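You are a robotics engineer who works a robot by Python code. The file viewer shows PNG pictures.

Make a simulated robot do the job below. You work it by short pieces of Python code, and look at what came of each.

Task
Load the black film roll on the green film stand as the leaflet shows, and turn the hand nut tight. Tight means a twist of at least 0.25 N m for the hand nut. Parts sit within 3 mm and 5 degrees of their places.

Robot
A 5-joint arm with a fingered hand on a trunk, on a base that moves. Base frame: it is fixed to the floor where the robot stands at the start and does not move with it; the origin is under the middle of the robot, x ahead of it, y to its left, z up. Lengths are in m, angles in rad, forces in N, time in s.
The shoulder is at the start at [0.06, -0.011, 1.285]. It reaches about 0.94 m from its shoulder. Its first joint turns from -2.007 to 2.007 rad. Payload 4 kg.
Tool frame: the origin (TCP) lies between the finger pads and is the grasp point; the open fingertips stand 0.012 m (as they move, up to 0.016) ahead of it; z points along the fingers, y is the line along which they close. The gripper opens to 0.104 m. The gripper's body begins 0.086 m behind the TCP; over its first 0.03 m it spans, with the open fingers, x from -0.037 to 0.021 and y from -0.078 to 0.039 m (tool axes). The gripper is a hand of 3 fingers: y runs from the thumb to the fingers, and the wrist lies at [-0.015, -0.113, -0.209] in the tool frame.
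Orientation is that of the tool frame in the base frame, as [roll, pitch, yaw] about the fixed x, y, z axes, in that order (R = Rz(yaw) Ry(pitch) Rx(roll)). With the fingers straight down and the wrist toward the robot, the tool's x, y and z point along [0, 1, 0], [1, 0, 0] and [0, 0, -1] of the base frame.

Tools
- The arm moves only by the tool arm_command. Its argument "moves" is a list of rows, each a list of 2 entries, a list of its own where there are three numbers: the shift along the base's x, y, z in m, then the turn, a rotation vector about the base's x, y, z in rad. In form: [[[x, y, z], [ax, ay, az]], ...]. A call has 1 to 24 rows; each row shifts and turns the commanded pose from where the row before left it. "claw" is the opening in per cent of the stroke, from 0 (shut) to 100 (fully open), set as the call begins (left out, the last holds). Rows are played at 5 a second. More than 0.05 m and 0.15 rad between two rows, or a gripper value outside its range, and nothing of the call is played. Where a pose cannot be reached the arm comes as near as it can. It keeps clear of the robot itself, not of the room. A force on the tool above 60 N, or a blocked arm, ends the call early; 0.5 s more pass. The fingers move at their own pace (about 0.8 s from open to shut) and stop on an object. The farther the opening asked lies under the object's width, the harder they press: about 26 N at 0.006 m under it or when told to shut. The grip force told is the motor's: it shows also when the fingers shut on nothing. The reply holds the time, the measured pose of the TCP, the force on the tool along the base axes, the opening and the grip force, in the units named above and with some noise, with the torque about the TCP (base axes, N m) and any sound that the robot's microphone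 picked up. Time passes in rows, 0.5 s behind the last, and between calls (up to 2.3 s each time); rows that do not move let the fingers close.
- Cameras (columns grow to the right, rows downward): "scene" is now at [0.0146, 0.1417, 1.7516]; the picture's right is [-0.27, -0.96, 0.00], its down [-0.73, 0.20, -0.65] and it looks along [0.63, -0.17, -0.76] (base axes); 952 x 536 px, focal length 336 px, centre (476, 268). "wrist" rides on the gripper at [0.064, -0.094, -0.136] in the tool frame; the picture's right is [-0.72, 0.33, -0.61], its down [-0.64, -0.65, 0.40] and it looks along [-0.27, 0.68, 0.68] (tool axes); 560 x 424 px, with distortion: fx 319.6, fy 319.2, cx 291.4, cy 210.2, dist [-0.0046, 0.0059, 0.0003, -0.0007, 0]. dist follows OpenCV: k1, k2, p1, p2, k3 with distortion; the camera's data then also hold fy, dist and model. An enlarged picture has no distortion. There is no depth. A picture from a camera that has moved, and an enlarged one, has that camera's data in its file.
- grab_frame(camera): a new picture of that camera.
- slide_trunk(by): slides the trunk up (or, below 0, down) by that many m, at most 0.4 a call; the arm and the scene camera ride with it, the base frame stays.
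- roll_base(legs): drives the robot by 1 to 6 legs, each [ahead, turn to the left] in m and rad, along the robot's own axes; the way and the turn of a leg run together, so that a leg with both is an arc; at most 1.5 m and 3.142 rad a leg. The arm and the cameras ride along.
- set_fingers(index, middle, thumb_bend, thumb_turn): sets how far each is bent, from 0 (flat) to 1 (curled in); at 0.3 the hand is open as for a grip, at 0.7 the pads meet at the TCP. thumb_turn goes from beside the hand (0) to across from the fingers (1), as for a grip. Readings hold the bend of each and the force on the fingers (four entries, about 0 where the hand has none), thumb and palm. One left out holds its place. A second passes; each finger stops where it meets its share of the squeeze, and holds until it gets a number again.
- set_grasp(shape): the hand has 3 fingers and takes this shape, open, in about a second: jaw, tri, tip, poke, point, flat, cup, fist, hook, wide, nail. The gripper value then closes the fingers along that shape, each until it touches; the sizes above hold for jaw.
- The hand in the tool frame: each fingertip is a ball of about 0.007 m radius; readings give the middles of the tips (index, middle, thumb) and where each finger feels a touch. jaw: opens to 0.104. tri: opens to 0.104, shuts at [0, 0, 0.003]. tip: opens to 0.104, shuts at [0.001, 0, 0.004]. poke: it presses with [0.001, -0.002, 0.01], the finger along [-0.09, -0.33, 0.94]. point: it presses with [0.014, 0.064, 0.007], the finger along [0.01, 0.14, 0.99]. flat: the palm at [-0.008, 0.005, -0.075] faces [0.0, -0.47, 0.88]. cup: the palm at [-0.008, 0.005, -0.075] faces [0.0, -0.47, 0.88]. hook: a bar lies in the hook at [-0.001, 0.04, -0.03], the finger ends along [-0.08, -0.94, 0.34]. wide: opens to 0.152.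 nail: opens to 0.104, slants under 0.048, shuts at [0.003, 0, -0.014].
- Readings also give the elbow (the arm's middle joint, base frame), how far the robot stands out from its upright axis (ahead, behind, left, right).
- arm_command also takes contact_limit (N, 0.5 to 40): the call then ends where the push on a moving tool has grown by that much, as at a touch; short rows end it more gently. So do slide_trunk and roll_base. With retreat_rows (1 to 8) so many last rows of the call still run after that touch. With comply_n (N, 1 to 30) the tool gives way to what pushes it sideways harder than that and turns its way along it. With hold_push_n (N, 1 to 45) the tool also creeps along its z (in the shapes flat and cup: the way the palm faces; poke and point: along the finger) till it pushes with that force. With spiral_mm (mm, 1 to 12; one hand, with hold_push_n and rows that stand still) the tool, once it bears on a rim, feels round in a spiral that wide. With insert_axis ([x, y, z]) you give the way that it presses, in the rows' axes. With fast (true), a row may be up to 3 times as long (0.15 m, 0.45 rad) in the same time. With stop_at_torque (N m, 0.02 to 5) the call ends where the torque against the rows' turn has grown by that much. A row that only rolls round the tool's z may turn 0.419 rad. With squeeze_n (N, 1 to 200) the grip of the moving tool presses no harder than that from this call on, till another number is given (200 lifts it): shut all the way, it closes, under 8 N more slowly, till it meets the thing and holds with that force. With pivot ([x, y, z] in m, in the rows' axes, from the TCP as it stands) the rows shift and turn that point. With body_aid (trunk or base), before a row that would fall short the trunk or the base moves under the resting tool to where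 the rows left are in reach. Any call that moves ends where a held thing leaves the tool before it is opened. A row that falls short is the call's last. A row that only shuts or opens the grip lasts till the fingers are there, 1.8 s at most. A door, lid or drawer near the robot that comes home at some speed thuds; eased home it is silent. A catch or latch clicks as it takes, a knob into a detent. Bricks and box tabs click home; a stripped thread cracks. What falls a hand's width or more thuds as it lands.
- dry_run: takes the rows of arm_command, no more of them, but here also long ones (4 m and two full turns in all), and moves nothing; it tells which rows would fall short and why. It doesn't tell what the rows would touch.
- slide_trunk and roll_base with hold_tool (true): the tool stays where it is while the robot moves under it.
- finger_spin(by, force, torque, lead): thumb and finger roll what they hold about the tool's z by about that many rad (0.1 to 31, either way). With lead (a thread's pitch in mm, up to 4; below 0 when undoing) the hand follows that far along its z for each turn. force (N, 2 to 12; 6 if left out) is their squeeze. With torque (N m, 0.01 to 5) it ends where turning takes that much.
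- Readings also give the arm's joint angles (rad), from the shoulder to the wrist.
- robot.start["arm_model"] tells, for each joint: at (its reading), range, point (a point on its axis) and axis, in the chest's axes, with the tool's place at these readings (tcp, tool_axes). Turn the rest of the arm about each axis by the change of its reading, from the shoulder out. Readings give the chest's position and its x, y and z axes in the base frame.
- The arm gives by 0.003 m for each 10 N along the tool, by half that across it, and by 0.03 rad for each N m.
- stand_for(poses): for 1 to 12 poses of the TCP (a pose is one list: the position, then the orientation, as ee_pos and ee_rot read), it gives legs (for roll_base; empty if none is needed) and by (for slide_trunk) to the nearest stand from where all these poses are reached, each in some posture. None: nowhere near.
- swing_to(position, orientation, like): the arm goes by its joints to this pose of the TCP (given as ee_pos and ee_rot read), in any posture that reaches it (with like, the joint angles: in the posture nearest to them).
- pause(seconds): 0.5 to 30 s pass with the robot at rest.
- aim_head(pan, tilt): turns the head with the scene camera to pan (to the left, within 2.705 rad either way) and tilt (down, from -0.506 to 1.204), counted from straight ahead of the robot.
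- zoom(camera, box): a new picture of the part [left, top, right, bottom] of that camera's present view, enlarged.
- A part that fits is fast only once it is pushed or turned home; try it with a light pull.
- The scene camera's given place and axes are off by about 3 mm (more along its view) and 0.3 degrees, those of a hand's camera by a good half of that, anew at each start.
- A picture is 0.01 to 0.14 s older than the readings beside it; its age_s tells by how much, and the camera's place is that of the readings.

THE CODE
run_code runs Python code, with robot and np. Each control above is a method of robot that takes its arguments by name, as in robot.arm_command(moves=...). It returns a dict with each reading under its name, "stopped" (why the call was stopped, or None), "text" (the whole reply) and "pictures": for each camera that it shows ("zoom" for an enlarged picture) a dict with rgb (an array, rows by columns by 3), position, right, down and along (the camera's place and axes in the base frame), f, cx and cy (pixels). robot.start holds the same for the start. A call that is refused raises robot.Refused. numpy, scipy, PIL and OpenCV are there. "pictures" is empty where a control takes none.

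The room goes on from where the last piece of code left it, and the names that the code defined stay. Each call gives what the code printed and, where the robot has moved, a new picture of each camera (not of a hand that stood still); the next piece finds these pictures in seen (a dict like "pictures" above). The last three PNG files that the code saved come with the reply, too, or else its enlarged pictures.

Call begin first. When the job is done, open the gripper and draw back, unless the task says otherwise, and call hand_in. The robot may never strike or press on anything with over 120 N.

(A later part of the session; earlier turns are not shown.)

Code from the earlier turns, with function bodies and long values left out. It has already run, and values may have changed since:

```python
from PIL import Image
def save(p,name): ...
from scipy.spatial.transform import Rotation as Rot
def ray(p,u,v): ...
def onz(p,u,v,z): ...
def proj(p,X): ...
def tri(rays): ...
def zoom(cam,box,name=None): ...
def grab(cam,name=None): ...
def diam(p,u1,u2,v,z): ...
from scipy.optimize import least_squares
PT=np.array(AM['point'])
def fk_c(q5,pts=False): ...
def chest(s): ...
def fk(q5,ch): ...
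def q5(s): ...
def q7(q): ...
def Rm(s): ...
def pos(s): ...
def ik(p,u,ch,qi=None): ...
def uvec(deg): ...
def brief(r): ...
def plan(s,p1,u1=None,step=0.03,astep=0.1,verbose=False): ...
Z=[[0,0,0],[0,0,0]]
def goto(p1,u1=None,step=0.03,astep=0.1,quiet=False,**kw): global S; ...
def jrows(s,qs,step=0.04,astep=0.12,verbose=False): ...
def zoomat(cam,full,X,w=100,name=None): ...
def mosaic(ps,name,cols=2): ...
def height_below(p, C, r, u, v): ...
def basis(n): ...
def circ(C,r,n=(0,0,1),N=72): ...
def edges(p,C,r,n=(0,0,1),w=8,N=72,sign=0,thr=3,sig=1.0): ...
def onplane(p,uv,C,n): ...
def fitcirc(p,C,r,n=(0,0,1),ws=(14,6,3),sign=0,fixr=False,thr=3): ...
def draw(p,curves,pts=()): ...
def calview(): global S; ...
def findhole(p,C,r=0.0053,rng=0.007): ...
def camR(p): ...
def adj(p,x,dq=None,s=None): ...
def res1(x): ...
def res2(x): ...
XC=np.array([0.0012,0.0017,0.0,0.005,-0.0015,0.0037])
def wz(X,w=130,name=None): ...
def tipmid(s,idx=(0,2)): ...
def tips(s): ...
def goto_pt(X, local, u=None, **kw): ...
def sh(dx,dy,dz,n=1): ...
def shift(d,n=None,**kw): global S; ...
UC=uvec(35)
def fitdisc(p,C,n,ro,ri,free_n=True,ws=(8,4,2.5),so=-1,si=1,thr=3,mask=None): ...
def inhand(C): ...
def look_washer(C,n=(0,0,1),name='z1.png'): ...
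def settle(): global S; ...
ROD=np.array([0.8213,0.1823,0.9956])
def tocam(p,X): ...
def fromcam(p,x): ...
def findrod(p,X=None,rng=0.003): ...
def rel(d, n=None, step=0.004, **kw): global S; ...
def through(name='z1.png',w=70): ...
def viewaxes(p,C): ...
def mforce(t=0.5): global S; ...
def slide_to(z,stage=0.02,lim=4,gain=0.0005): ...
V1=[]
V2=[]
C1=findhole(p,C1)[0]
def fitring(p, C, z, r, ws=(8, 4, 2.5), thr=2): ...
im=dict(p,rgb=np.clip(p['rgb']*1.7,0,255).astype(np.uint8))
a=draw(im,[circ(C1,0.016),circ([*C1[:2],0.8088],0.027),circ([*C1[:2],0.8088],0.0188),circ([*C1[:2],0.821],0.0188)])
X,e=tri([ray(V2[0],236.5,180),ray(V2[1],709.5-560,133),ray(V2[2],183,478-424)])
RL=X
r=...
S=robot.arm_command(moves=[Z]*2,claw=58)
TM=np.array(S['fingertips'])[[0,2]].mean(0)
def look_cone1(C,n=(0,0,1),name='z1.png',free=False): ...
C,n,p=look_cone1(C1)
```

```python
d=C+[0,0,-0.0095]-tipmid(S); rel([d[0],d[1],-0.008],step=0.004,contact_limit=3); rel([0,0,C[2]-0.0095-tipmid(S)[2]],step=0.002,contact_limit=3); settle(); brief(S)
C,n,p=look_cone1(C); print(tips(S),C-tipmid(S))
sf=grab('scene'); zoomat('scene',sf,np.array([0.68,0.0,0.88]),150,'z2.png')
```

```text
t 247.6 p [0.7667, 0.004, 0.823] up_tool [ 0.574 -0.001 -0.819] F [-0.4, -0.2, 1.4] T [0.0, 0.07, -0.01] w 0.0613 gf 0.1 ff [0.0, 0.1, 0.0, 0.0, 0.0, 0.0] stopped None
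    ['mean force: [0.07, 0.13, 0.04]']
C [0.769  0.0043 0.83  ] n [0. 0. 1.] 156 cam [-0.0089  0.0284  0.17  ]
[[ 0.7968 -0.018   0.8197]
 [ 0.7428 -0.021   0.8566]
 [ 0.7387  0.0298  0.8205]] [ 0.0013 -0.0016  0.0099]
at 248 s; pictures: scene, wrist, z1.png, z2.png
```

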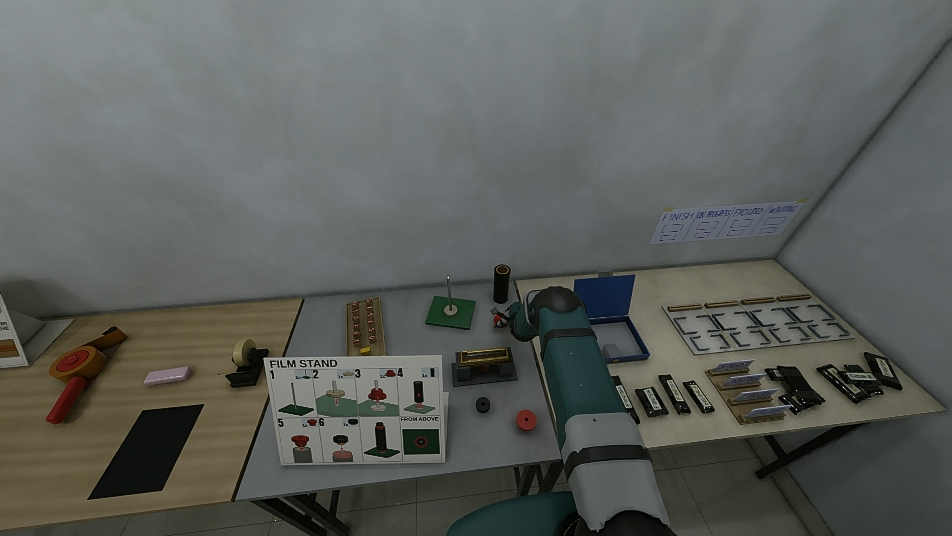

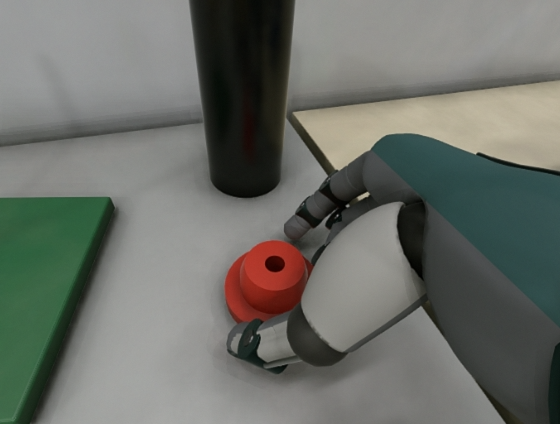

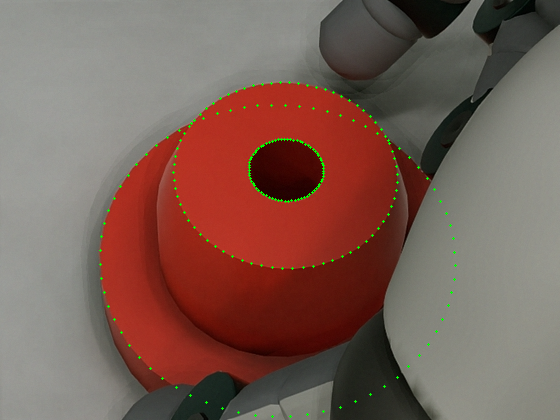

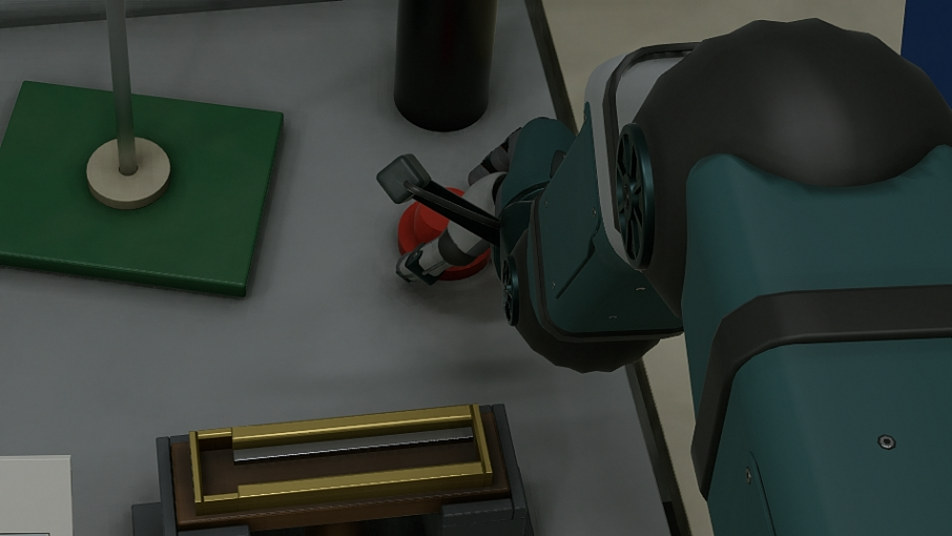

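```python
S=robot.arm_command(moves=[Z]*4,claw=0,squeeze_n=6); brief(S); print(S['fingertips'])
S=robot.arm_command(moves=[Z]*3,squeeze_n=9); brief(S)
C,n,p=look_cone1(C); CCAM=tocam(p,C)
rel([0,0,0.008],step=0.002); settle(); brief(S)
C,n,p=look_cone1(C+[0,0,0.008],free=True)
S=robot.arm_command(moves=(sh(-0.002,0.003,0.008)+sh(0.002,-0.003,-0.008))*4+[Z]); brief(S); C,n,p=look_cone1(C,free=True)
```

```text
t 249.9 p [0.7667, 0.0039, 0.8231] up_tool [ 0.574 -0.001 -0.819] F [0.2, 0.9, -0.3] T [-0.01, -0.02, 0.04] w 0.0278 gf 5.9 ff [6.8, 0.0, 0.0, 0.0, 7.0, 0.0] stopped None
    ['mean force: [0.02, -0.02, 0.04]', 'touch: [[-0.0012, 0.0159, 0.0037], -, [0.0, -0.0196, 0.0029]]', "joints allow a turn about the tool's z of: [0.0, 0.0]"]
[[0.0004, 0.0202, 0.0045], [-0.0093, -0.0035, -0.0537], [0.0, -0.0264, 0.003]]
t 250.6 p [0.7667, 0.004, 0.8229] up_tool [ 0.574 -0.001 -0.819] F [0.0, 0.0, -0.5] T [0.0, 0.03, 0.03] w 0.0286 gf 9.3 ff [10.0, 0.0, 0.1, 0.0, 10.2, 0.0] stopped None
    ['mean force: [-0.02, -0.19, -0.19]', 'touch: [[0.0001, 0.016, 0.004], -, [0.0003, -0.0213, 0.0028]]', "joints allow a turn about the tool's z of: [0.0, 0.0]"]
C [0.7661 0.0064 0.8301] n [0. 0. 1.] 155 cam [-0.0098  0.0307  0.1674]
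t 252.2 p [0.7669, 0.0016, 0.8318] up_tool [ 0.574 -0.001 -0.819] F [0.7, 0.3, -0.9] T [0.03, -0.01, 0.0] w 0.0286 gf 8.6 ff [10.0, 0.1, 0.0, 0.0, 10.0, 0.1] stopped None
    ['mean force: [0.1, 0.06, -0.37]', 'touch: [[0.0, 0.0159, 0.0039], -, [-0.0001, -0.0217, 0.0029]]']
C [0.7656 0.0062 0.8387] n [-0.0036  0.      1.    ] 155 cam [-0.0098  0.0308  0.1676]
t 254.2 p [0.7679, 0.0033, 0.8307] up_tool [ 0.574 -0.001 -0.819] F [0.2, 0.4, -0.4] T [0.0, 0.02, 0.01] w 0.0286 gf 8.4 ff [10.0, 0.0, 0.0, 0.0, 10.0, 0.1] stopped None
    ['touch: [[-0.0005, 0.016, 0.004], -, [0.0, -0.0217, 0.0031]]', "joints allow a turn about the tool's z of: [0.0, 0.0]"]
C [0.7671 0.0072 0.8366] n [-0.0035  0.0007  1.    ] 156 cam [-0.0098  0.0307  0.1675]
at 254 s; pictures: scene, wrist, z1.png
```

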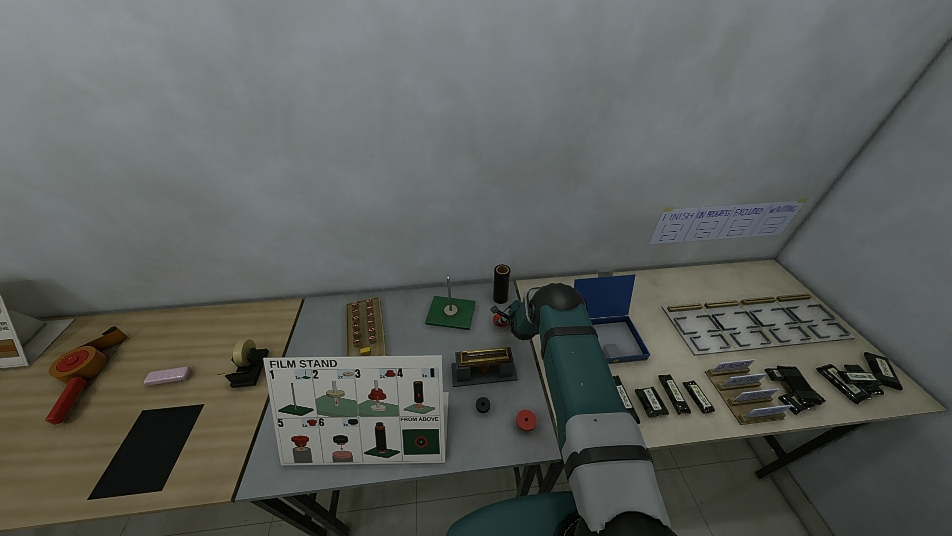

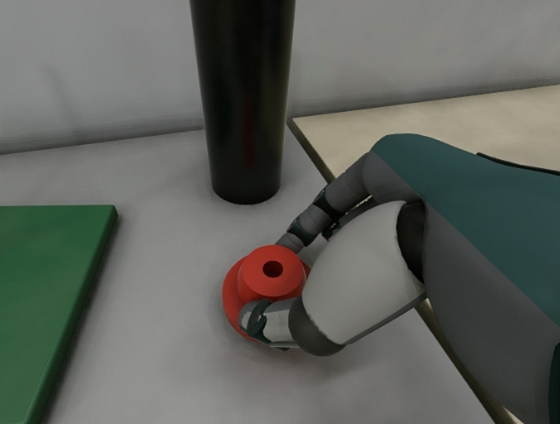

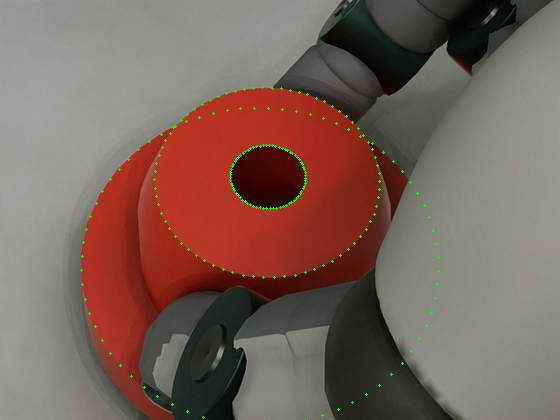

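```python
CCAM=tocam(p,C); CN=camR(p).T@n; LC=inhand(C)
def yawaxis(): 
    ch=chest(S); return (ch[0]+ch[1]@PT[0])
def rotz(a): return Rot.from_rotvec([0,0,a]).as_matrix()
def about(X,a):
    s=yawaxis(); return s+rotz(a)@(np.array(X)-s)
def swingz(a,step=0.003,**kw):
    global S
    p0=pos(S); r=np.linalg.norm((p0-yawaxis())[:2]); n=int(max(1,np.ceil(abs(a)*r/step))); rows=[]
    for i in range(n): rows.append([(about(p0,a*(i+1)/n)-about(p0,a*i/n)).tolist(),[0,0,a/n]])
    for i in range(0,n,24):
        S=robot.arm_command(moves=rows[i:i+24],**kw)
        if S['stopped']: break
    return S
def polar(X):
    d=(np.array(X)-yawaxis())[:2]; return np.linalg.norm(d),np.arctan2(d[1],d[0])
goto(pos(S)+[-0.01,0,0.10],UC,step=0.012,quiet=True)
goto([0.77,0.04,1.05],UC,step=0.02,quiet=True)
goto_pt(about(ROD+[0,0,0.0295+0.015],-0.08),LC,UC,step=0.012,quiet=True)
rel([0,0,-0.010],step=0.003); swingz(0.02); settle(); brief(S)
def side_measure(look,CAMv,Nv,h):
    f=adj(grab('wrist'),XC); C,n,p=look(fromcam(f,CAMv),camR(f)@Nv,free=True)
    p=wz(ROD,90); r=findrod(p); Image.fromarray(draw(p,[circ(r[0],r[1])])).save('z2.png')
    B=C-n*h
    (r0,a0),(r1,a1)=polar(B),polar(r[0])
    print('rod',r[:3],'bottom',B,'dr',r1-r0,'da',a1-a0,'gap',B[2]-r[0][2]); return r1-r0,a1-a0,B[2]-r[0][2],r[0]
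dr,da,gap,RODv=side_measure(look_cone1,CCAM,CN,0.0295)
```

```text
t 263.7 p [0.834, 0.1343, 1.0239] up_tool [ 0.573 -0.001 -0.82 ] F [0.6, 0.0, -0.5] T [-0.02, -0.01, -0.03] w 0.0272 gf 9.1 ff [9.8, 0.0, 0.0, 0.0, 9.6, 0.0] stopped None
    ['mean force: [0.24, 0.06, 0.13]', 'touch: [[-0.0002, 0.0161, 0.0041], -, [0.0001, -0.0197, 0.0038]]']
C [0.8328 0.1381 1.032 ] n [-0.0138  0.0048  0.9999] 155 cam [-0.01    0.0307  0.1676]
rod (array([0.8228, 0.1834, 0.9956]), np.float64(0.004016074183905048), 0.75) bottom [0.8332 0.138  1.0025] dr -0.0003266146874780773 da 0.05950723473363226 gap 0.00689424874008604
at 264 s; pictures: scene, wrist, z1.png, z2.png
```

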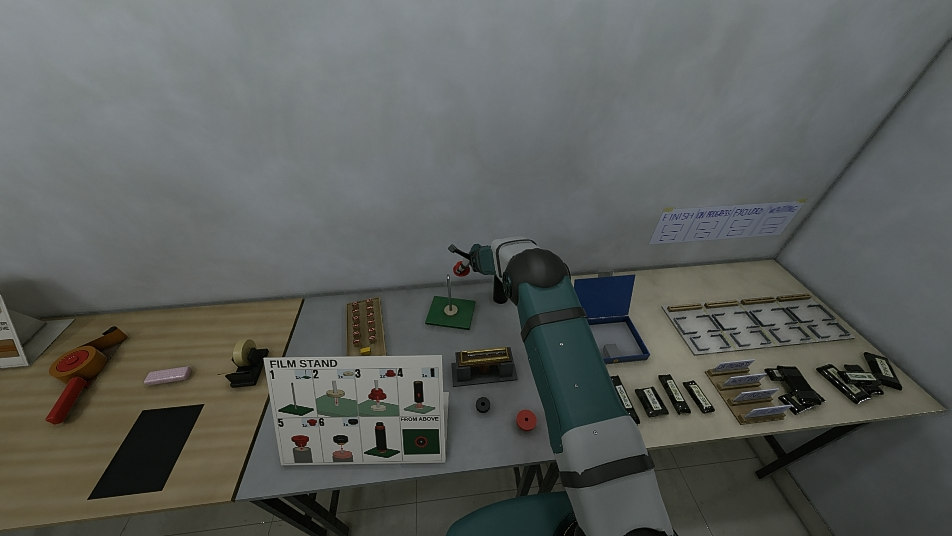

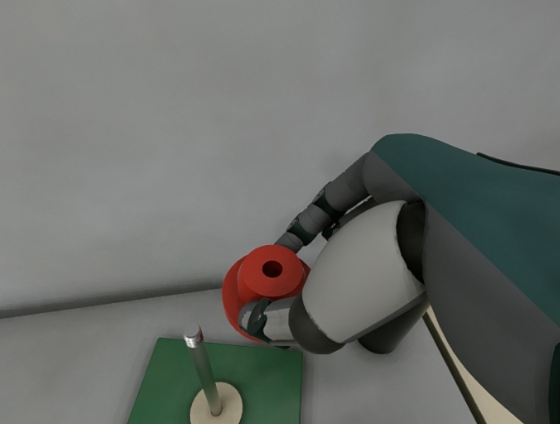

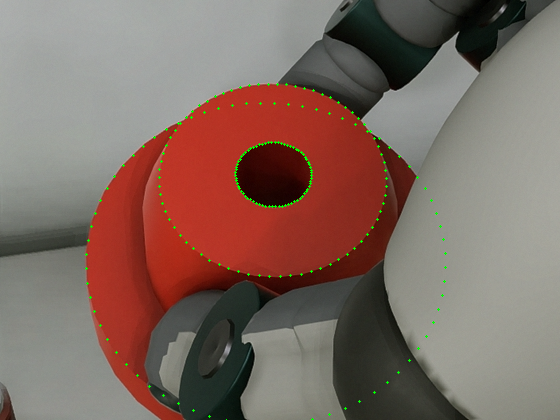

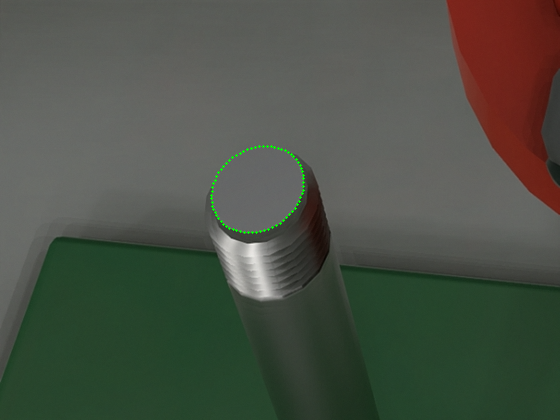

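```python
rel([-0.0006,0,-0.0038],step=0.002); settle()
dr,da,gap,RODv=side_measure(look_cone1,CCAM,CN,0.0295)
pc=wz(np.array([0.9034,0.2432,0.8132]),90); pc0=pc
swingz(da,contact_limit=3); settle(); brief(S)
pc1=wz(np.array([0.9034,0.2432,0.8132]),90)
f=adj(grab('wrist'),XC); B=fromcam(f,CCAM)-camR(f)@CN*0.0295; print('bottom now',B,'rod',RODv,B-RODv)
mosaic([pc0,pc1],'z3.png')
sf=grab('scene'); ps=zoomat('scene',sf,ROD-[0,0,0.01],110,'z2.png')
```

```text
C [0.8308 0.1389 1.0265] n [ 0.0097 -0.0105  0.9999] 156 cam [-0.01    0.0304  0.1679]
rod (array([0.82  , 0.1841, 0.9956]), np.float64(0.003978380111141504), 0.7222222222222222) bottom [0.8306 0.1392 0.997 ] dr -0.000517939839020487 da 0.05903638405171499 gap 0.0013572813422764174
t 269.0 p [0.8224, 0.1806, 1.0186] up_tool [ 0.574 -0.001 -0.819] F [0.0, 0.4, 0.2] T [0.02, 0.02, 0.0] w 0.0263 gf 8.8 ff [9.6, 0.1, 0.0, 0.0, 9.7, 0.0] stopped None
    ['mean force: [0.23, 0.26, -0.53]', 'touch: [[-0.0011, 0.0158, 0.0036], -, [-0.0003, -0.0207, 0.0028]]']
bottom now [0.8194 0.1824 0.9969] rod [0.82   0.1841 0.9956] [-0.0006 -0.0017  0.0013]
at 269 s; pictures: scene, wrist, z1.png, z3.png, z2.png
```

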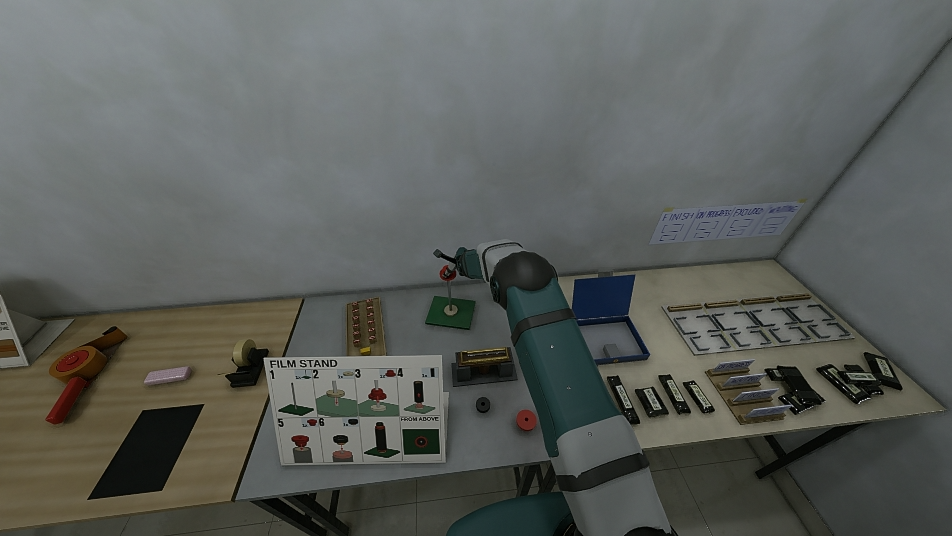

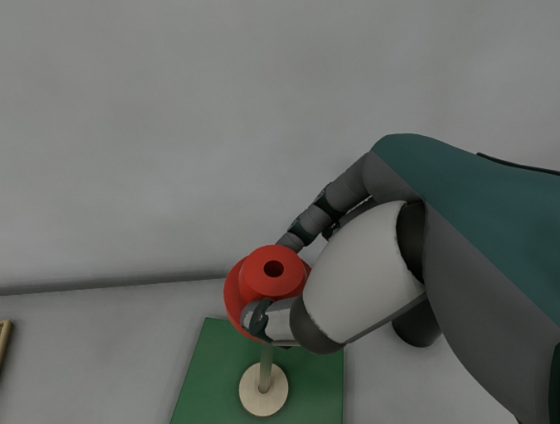

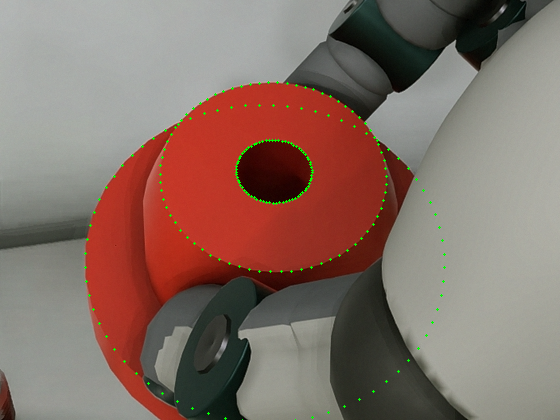

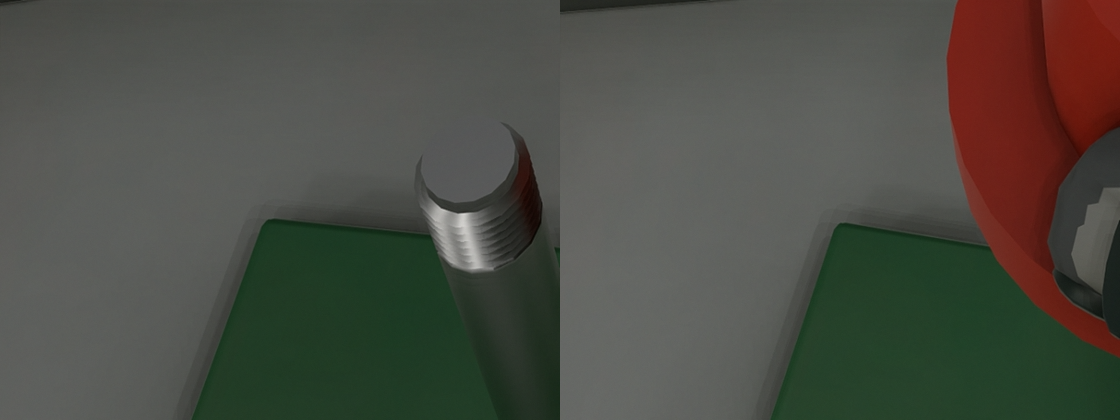

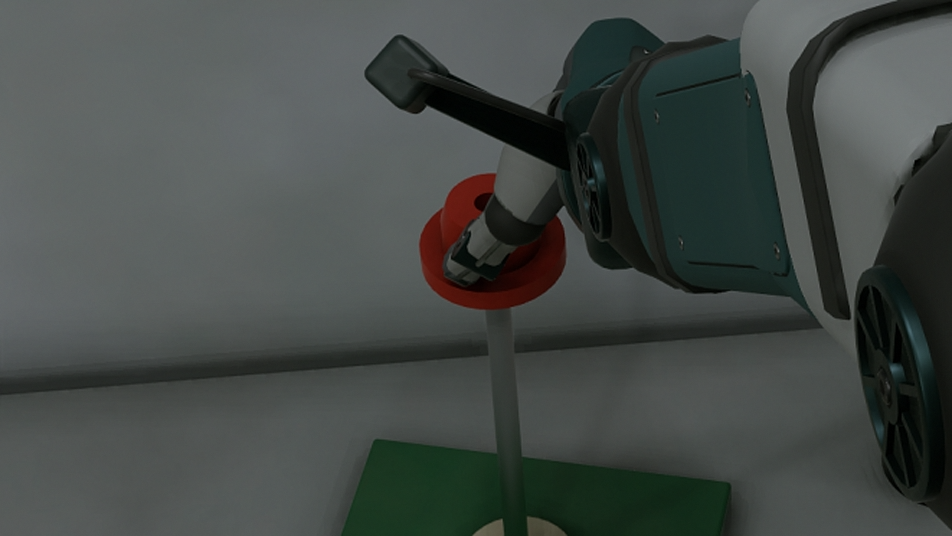

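```python
z0=pos(S)[2]
rel([0,0,-0.012],n=16,contact_limit=2); brief(S); print(z0-pos(S)[2]); print(mforce(),S['torque'])
f=adj(grab('wrist'),XC); C,n,p=look_cone1(fromcam(f,CCAM),camR(f)@CN,free=True); print(camR(p).T@n,CN)
sf=grab('scene'); ps=zoomat('scene',sf,ROD-[0,0,0.01],110,'z2.png')
```

```text
t 270.5 p [0.8216, 0.1799, 1.0178] up_tool [ 0.572 -0.002 -0.82 ] F [-1.1, -0.7, -0.3] T [0.04, 0.02, -0.01] w 0.0268 gf 8.6 ff [9.1, 0.0, 0.1, 0.0, 9.8, 0.1] stopped stopped in row 5: the force on the tool changed by as much as was asked; the commanded pose now lies on the row's line, as far along as the tool got
    ['touch: [[-0.001, 0.0157, 0.0038], -, [0.0, -0.02, 0.0025]]', "joints allow a turn about the tool's z of: [0.0, 0.0]", "stopped in row 5: the force on the tool changed by as much as was asked; the commanded pose now lies on the row's line, as far along as the tool got"]
0.0007999999999999119
[-0.93  0.14 -0.86] [-0.02, 0.02, 0.0]
C [0.8209 0.1813 1.0239] n [0.0086 0.0101 0.9999] 154 cam [-0.0097  0.0305  0.1683]
[ 0.0746 -0.7091 -0.7012] [ 0.0852 -0.6997 -0.7093]
at 271 s; pictures: scene, wrist, z1.png, z2.png
```

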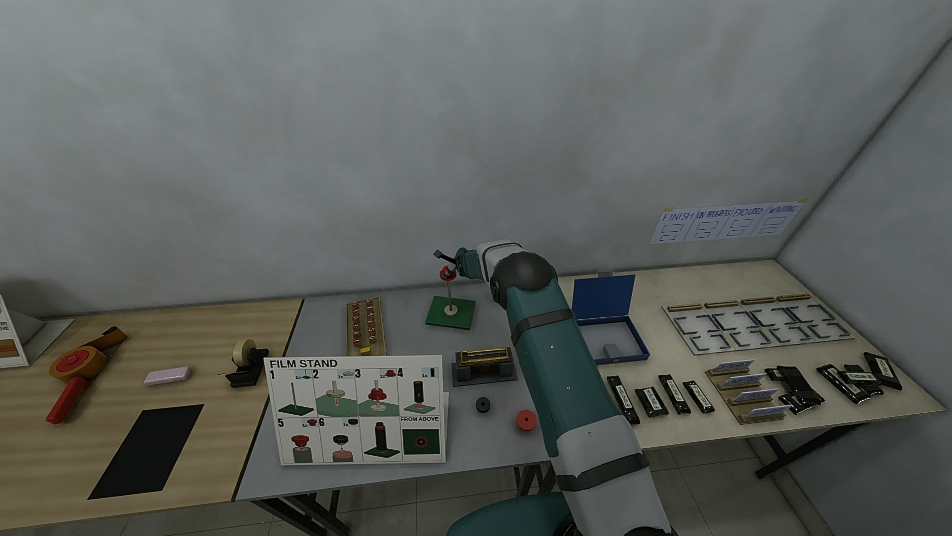

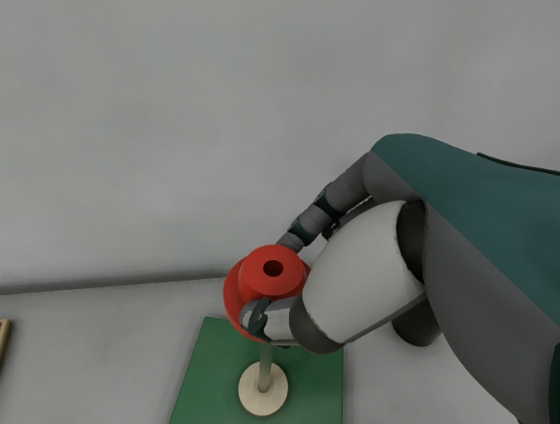

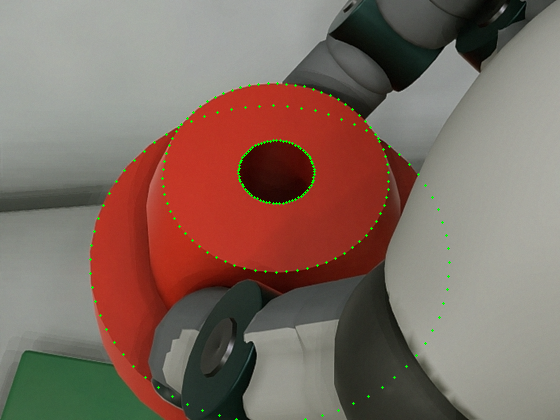

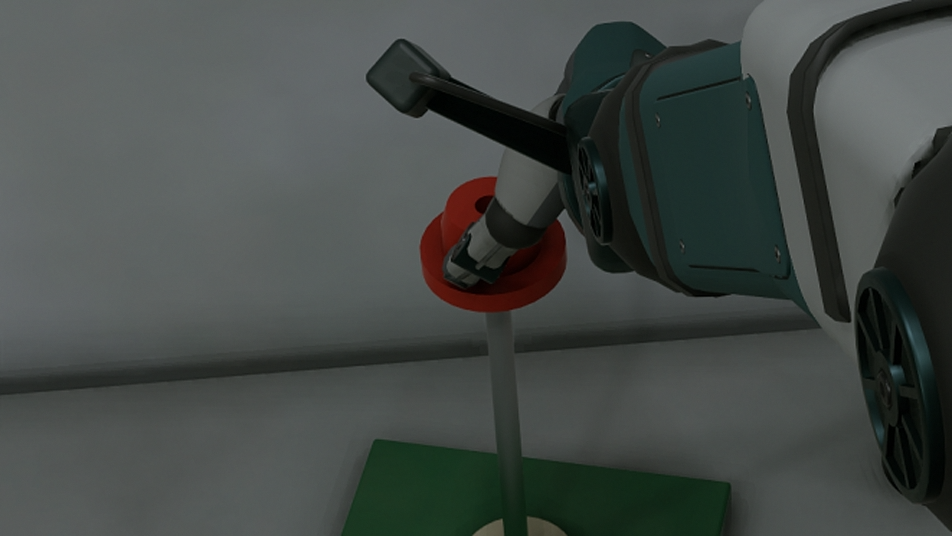

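```python
rel([-0.0007,0,0],n=1); print(mforce())
z0=pos(S)[2]
rel([0,0,-0.012],n=16,contact_limit=2.5); brief(S); print(z0-pos(S)[2]); print(mforce(),S['torque'])
f=adj(grab('wrist'),XC); C,n,p=look_cone1(fromcam(f,CCAM),camR(f)@CN,free=True); print(camR(p).T@n,CN)
```

```text
[-0.27  0.13 -0.53]
t 275.5 p [0.821, 0.1801, 1.0044] up_tool [ 0.572  0.    -0.82 ] F [-0.5, -0.3, 0.1] T [0.01, 0.0, -0.03] w 0.0268 gf 8.7 ff [9.4, 0.1, 0.1, 0.1, 9.7, 0.0] stopped None
    ['touch: [[-0.0014, 0.0167, 0.0035], -, [-0.0005, -0.0198, 0.003]]', "joints allow a turn about the tool's z of: [0.0, 0.0]"]
0.012499999999999956
[-0.1   0.3   0.11] [0.03, -0.01, 0.05]
C [0.8192 0.1805 1.0099] n [-0.0052 -0.0083  1.    ] 156 cam [-0.0094  0.0306  0.1685]
[ 0.0956 -0.6985 -0.7092] [ 0.0852 -0.6997 -0.7093]
at 276 s; pictures: scene, wrist, z1.png
```

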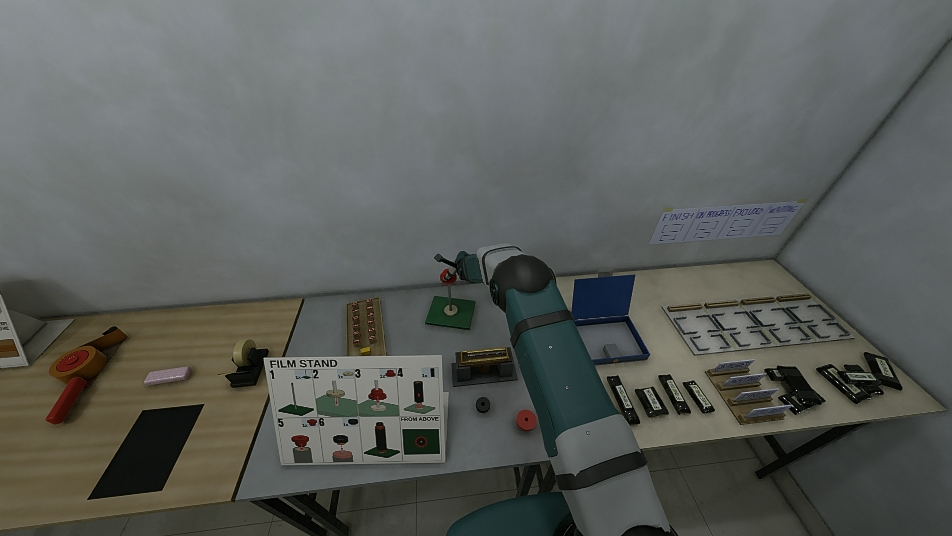

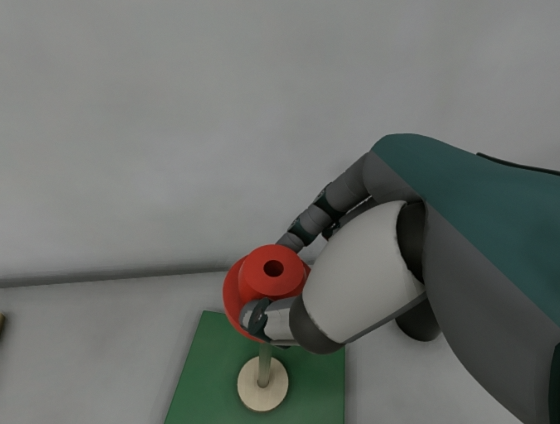

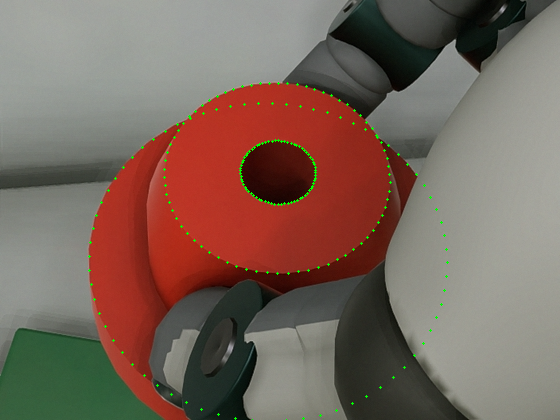

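```python
slide_to(0.852,lim=4)
if not S['stopped']:
    print(mforce()); rel([0,0,-0.014],n=16,contact_limit=3); brief(S)
    f=adj(grab('wrist'),XC); print(fromcam(f,CCAM))
```

```text
[0.821  0.1801 1.0043] [-0.25  0.13 -0.35] [9.5, 0.0, 0.0, 0.1, 9.6, 0.0] 0.0268
[0.8213 0.1807 0.9841] [-0.96 -0.2  -0.25] [9.3, 0.0, 0.0, 0.0, 10.0, 0.0] 0.0268
[0.8212 0.1804 0.9643] [ 0.13  0.39 -0.51] [9.6, 0.0, 0.1, 0.0, 9.6, 0.0] 0.0267
[0.8201 0.1792 0.944 ] [ 0.07 -0.25 -0.34] [9.7, 0.1, 0.1, 0.0, 9.8, 0.0] 0.0267
[0.8211 0.1806 0.9254] [ 0.2  -0.43 -0.35] [9.7, 0.1, 0.0, 0.1, 9.6, 0.0] 0.0267
[0.8204 0.181  0.9033] [ 0.63  0.11 -0.58] [9.9, 0.0, 0.0, 0.0, 9.5, 0.0] 0.0264
[0.8211 0.1788 0.8831] [ 0.2   0.15 -0.46] [9.7, 0.0, 0.1, 0.0, 9.7, 0.0] 0.0264
[0.8212 0.1789 0.8628] [ 0.18  0.34 -0.32] [9.7, 0.1, 0.1, 0.0, 9.9, 0.0] 0.0264
[ 0.01  0.2  -0.48]
t 297.4 p [0.8214, 0.1797, 0.8445] up_tool [ 0.575 -0.001 -0.818] F [-0.2, -0.7, 1.6] T [0.04, 0.04, 0.03] w 0.0264 gf 8.5 ff [10.3, 0.0, 0.0, 0.0, 10.3, 0.0] stopped stopped in row 12: the force on the tool changed by as much as was asked; the commanded pose now lies on the row's line, as far along as the tool got
    ['touch: [[-0.001, 0.0161, 0.0039], -, [-0.0009, -0.0199, 0.0027]]', "joints allow a turn about the tool's z of: [0.0, 0.0]", "stopped in row 12: the force on the tool changed by as much as was asked; the commanded pose now lies on the row's line, as far along as the tool got"]
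[0.8185 0.1832 0.8518]
at 297 s; pictures: scene, wrist
```

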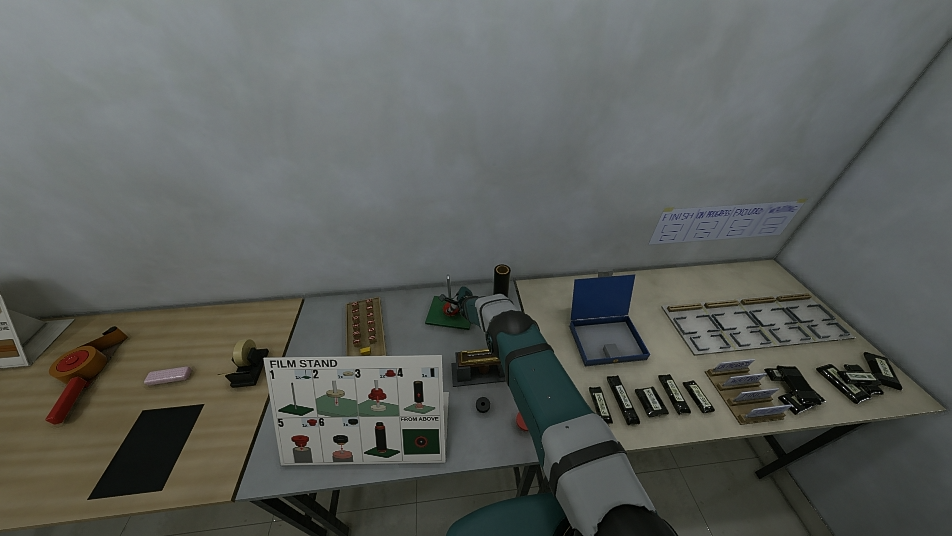

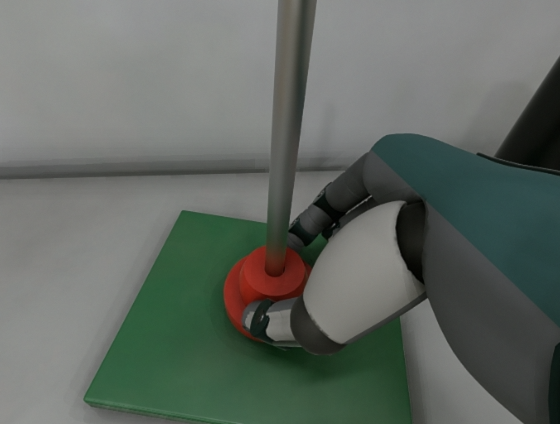

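```python
S=robot.arm_command(moves=[Z]*3,claw=62); brief(S)
zt=Rm(S)[:,2]
rel([0,0,0.012],step=0.005,contact_limit=4)
rel(-zt*0.08,step=0.008,contact_limit=4); brief(S); settle()
p=wz(np.array([0.8215,0.183,0.84]),200,'z1.png')
goto([0.76,0.08,1.0],UC,step=0.02,quiet=True)
S=robot.set_grasp(shape='jaw')
U60=uvec(60)
goto([0.79,-0.06,0.97],U60,step=0.02); settle()
print(S['fingertips'])
p=wz(RL,140); 
def look_roll(C,n=(0,0,1),name='z2.png',free=False):
    p=wz(C,170)
    r=fitcirc(p,C,0.0223,n=n,ws=(14,8,4),sign=-1,fixr=True)
    C,n,k=fitdisc(p,r[0],n,0.0223,0.0191,free_n=free,so=-1,si=1,thr=2,ws=(4,3,2))
    im=dict(p,rgb=np.clip(p['rgb']*1.5,0,255).astype(np.uint8))
    Image.fromarray(draw(im,[circ(C,0.0223,n),circ(C,0.0191,n),circ(C,0.029,n)])).save(name)
    print('C',C,'n',n,k,'cam',tocam(p,C)); return C,n,p
C,n,p=look_roll(RL)
```

```text
t 299.1 p [0.8215, 0.1798, 0.8441] up_tool [ 0.575 -0.001 -0.818] F [0.3, -0.1, -0.8] T [0.0, 0.0, 0.0] w 0.0654 gf 0.1 ff [0.0, 0.0, 0.1, 0.0, 0.0, 0.1] stopped None
    ['mean force: [-0.05, -0.1, 0.56]', "joints allow a turn about the tool's z of: [0.0, 0.0]"]
t 303.8 p [0.8015, 0.1378, 0.922] up_tool [ 0.568 -0.002 -0.823] F [0.0, 0.2, -0.2] T [0.03, 0.02, -0.02] w 0.0654 gf 0.0 ff [0.0, 0.1, 0.1, 0.0, 0.0, 0.1] stopped None
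    ["joints allow a turn about the tool's z of: [0.0, 0.0]"]
t 309.0 p [0.7918, -0.0576, 0.971] up_tool [ 0.865  0.002 -0.501] F [-0.8, 0.5, 0.2] T [-0.01, -0.05, 0.03] w 0.1017 gf 0.0 ff [0.0, 0.0, 0.1, 0.1, 0.1, 0.0] stopped None
    ["joints allow a turn about the tool's z of: [0.0, 0.0]"]
[[0.0066, 0.059, 0.0029], [-0.0111, 0.0587, 0.0043], [0.0001, -0.0604, 0.0022]]
C [ 0.8821 -0.0075  0.9489] n [0. 0. 1.] 147 cam [-0.0892  0.0479  0.2394]
at 309 s; pictures: scene, wrist, z1.png, z2.png
```

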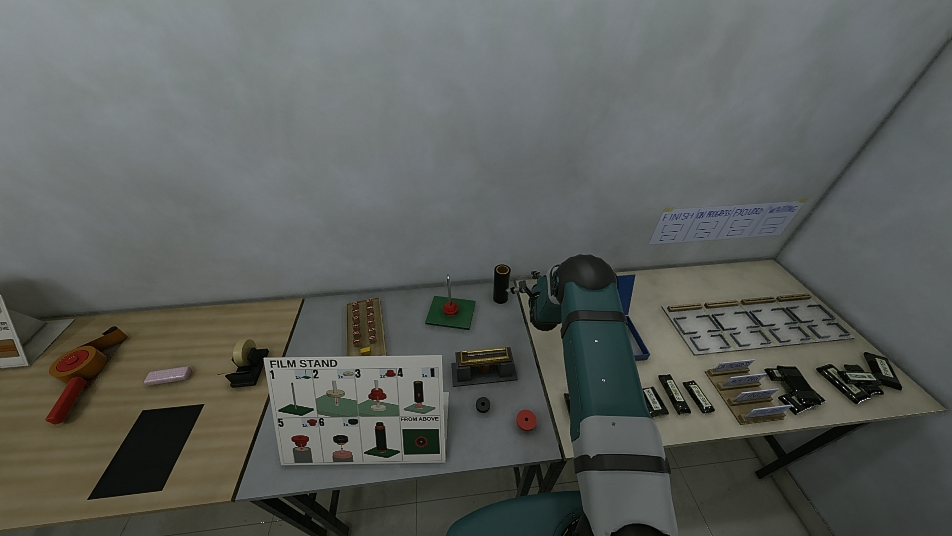

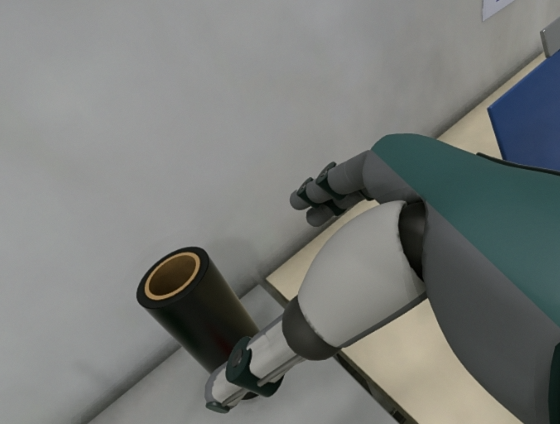

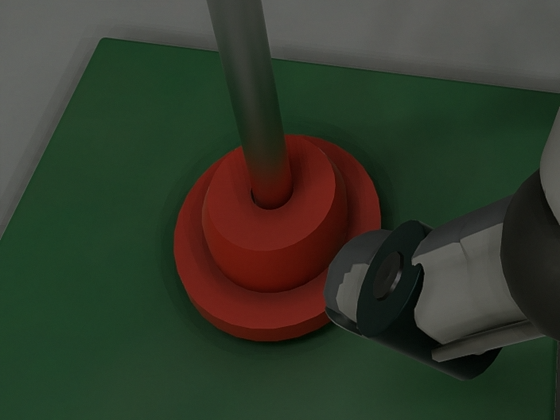

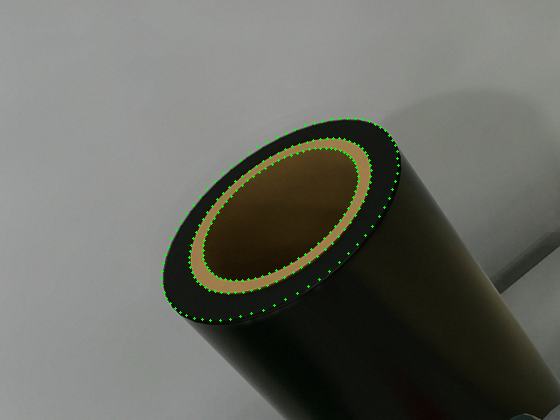

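```python
RL=np.array([0.8815,-0.0077,0.950])
G=RL+[0,0,-0.035]; LG=np.array([-0.001,-0.001,0.001])
q,R,e=ik(G,U60,chest(S),q5(S)); print(q,e); hz=R[:,2].copy(); hz[2]=0; hz/=np.linalg.norm(hz)
S=robot.arm_command(moves=[Z]*2,claw=88)
goto_pt(G-hz*0.06+[0,0,0.015],LG,U60,step=0.012)
goto_pt(G-hz*0.02+[0,0,0.003],LG,U60,step=0.005,contact_limit=3); settle()
C,n,p=look_roll(RL); print(inhand(C+[0,0,-0.035]))
rel(C*[1,1,0]+[0,0,G[2]]-(pos(S)+Rm(S)@LG),step=0.004,contact_limit=3); settle(); brief(S)
C,n,p=look_roll(RL); print(inhand(C+[0,0,-0.035]),tips(S))
```

```text
[ 0.0551  1.5672  0.8586 -0.4443  1.2363] 6.076074946438585e-09
t 311.8 p [0.8348, -0.0463, 0.9316] up_tool [ 0.865 -0.004 -0.501] F [-0.3, 0.4, -0.7] T [-0.02, 0.01, 0.0] w 0.0904 gf 0.1 ff [0.1, 0.0, 0.0, 0.0, 0.0, 0.0] stopped None
    ["joints allow a turn about the tool's z of: [0.0, 0.0]"]
t 314.2 p [0.8652, -0.0214, 0.9187] up_tool [ 0.866 -0.007 -0.5  ] F [0.0, -0.2, 0.1] T [0.02, 0.04, -0.01] w 0.0904 gf 0.1 ff [0.0, 0.0, 0.0, 0.0, 0.0, 0.0] stopped None
    ["joints allow a turn about the tool's z of: [0.0, 0.0]"]
C [ 0.8803 -0.0079  0.9493] n [0. 0. 1.] 113 cam [-0.0356  0.013   0.1626]
[ 0.0066 -0.0016  0.0197]
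t 316.9 p [0.8822, -0.0077, 0.9171] up_tool [ 0.865 -0.001 -0.502] F [0.4, 0.2, 0.1] T [-0.01, -0.01, 0.01] w 0.0904 gf 0.1 ff [0.0, 0.0, 0.0, 0.0, 0.1, 0.0] stopped None
    ['mean force: [0.21, -0.13, -0.44]']
C [ 0.8802 -0.0076  0.9487] n [0. 0. 1.] 141 cam [-0.0173  0.0105  0.1538]
[-0.0037 -0.0013  0.0004] [[ 0.9206 -0.0455  0.9206]
 [ 0.914  -0.0505  0.9049]
 [ 0.8508  0.0358  0.9154]]
at 317 s; pictures: scene, wrist, z2.png
```

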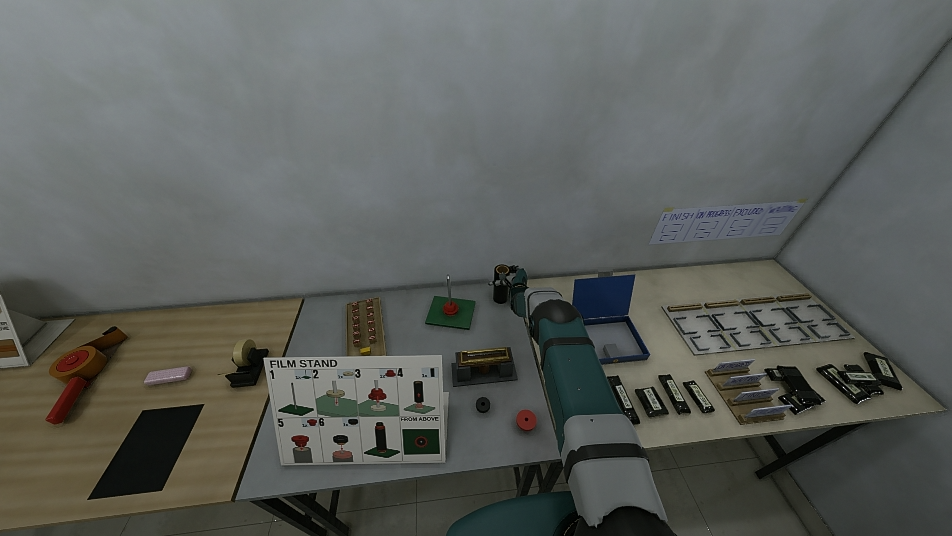

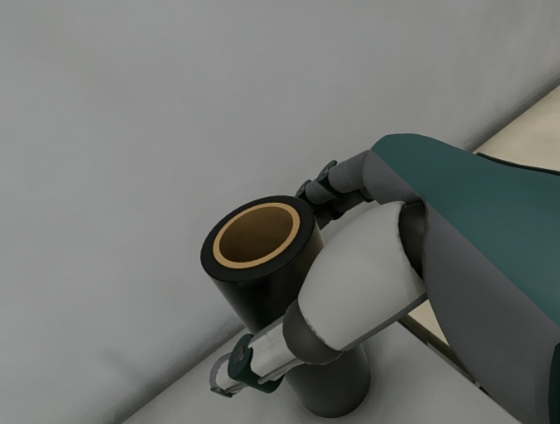

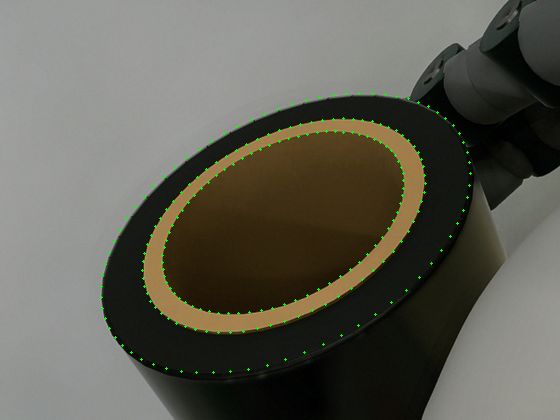

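```python
S=robot.arm_command(moves=[Z]*4,claw=0,squeeze_n=7); brief(S); print(S['fingertips'])
S=robot.arm_command(moves=[Z]*3,squeeze_n=15); brief(S)
C,n,p=look_roll(C,free=True)
rel([0,0,0.010],step=0.002); settle(); brief(S)
C,n,p=look_roll(C+[0,0,0.01],free=True); print(camR(p).T@n)
S=robot.arm_command(moves=(sh(-0.002,0.003,0.008)+sh(0.002,-0.003,-0.008))*3+[Z]); brief(S); C,n,p=look_roll(C,free=True); print(camR(p).T@n)
```

```text
t 319.2 p [0.8823, -0.0077, 0.9169] up_tool [ 0.865 -0.001 -0.502] F [0.3, 0.4, -0.7] T [0.0, 0.02, -0.05] w 0.0509 gf 7.6 ff [3.8, 2.8, 0.0, 0.0, 6.7, 0.0] stopped None
    ['mean force: [0.05, 0.22, 0.0]', 'touch: [[0.0051, 0.0255, 0.0019], [-0.0114, 0.0278, 0.0042], [-0.0012, -0.031, 0.0007]]', "joints allow a turn about the tool's z of: [0.0, 0.0]"]
[[0.0058, 0.0307, 0.0037], [-0.0118, 0.0315, 0.0043], [-0.0005, -0.0362, 0.0035]]
t 319.9 p [0.8824, -0.0078, 0.917] up_tool [ 0.865 -0.001 -0.502] F [-0.1, 1.2, 0.6] T [-0.02, -0.03, 0.04] w 0.0491 gf 14.8 ff [8.6, 5.7, 0.0, 0.0, 13.7, 0.0] stopped None
    ['mean force: [0.06, -0.05, 0.14]', 'touch: [[0.0049, 0.0251, 0.0026], [-0.0114, 0.028, 0.0041], [-0.001, -0.031, 0.0015]]', "joints allow a turn about the tool's z of: [0.0, 0.0]"]
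C [ 0.8799 -0.0076  0.9482] n [-0.0073  0.0014  1.    ] 159 cam [-0.017   0.0109  0.1536]
t 321.7 p [0.8819, -0.0091, 0.9278] up_tool [ 0.865 -0.001 -0.502] F [-0.3, -0.1, -2.3] T [-0.01, -0.01, 0.03] w 0.0491 gf 14.9 ff [8.5, 5.7, 0.0, 0.0, 13.8, 0.0] stopped None
    ['mean force: [0.01, 0.38, -1.87]', 'touch: [[0.005, 0.0251, 0.0029], [-0.011, 0.0267, 0.0041], [-0.0011, -0.031, 0.0011]]']
C [ 0.8795 -0.0088  0.9597] n [-0.0106  0.      0.9999] 159 cam [-0.0165  0.0113  0.1537]
[-0.3111 -0.7535 -0.5791]
t 323.5 p [0.881, -0.0087, 0.9281] up_tool [ 0.865 -0.001 -0.502] F [-0.2, 0.0, -1.1] T [0.0, -0.01, 0.0] w 0.049 gf 14.6 ff [8.6, 5.6, 0.1, 0.1, 13.6, 0.0] stopped None
    ['touch: [[0.0053, 0.0249, 0.0034], [-0.0105, 0.027, 0.004], [-0.0014, -0.0303, 0.0014]]', "joints allow a turn about the tool's z of: [0.0, 0.0]"]
C [ 0.8784 -0.0083  0.9583] n [-0.012   0.0007  0.9999] 159 cam [-0.0164  0.0113  0.1537]
[-0.3105 -0.7529 -0.5801]
at 324 s; pictures: scene, wrist, z2.png
```

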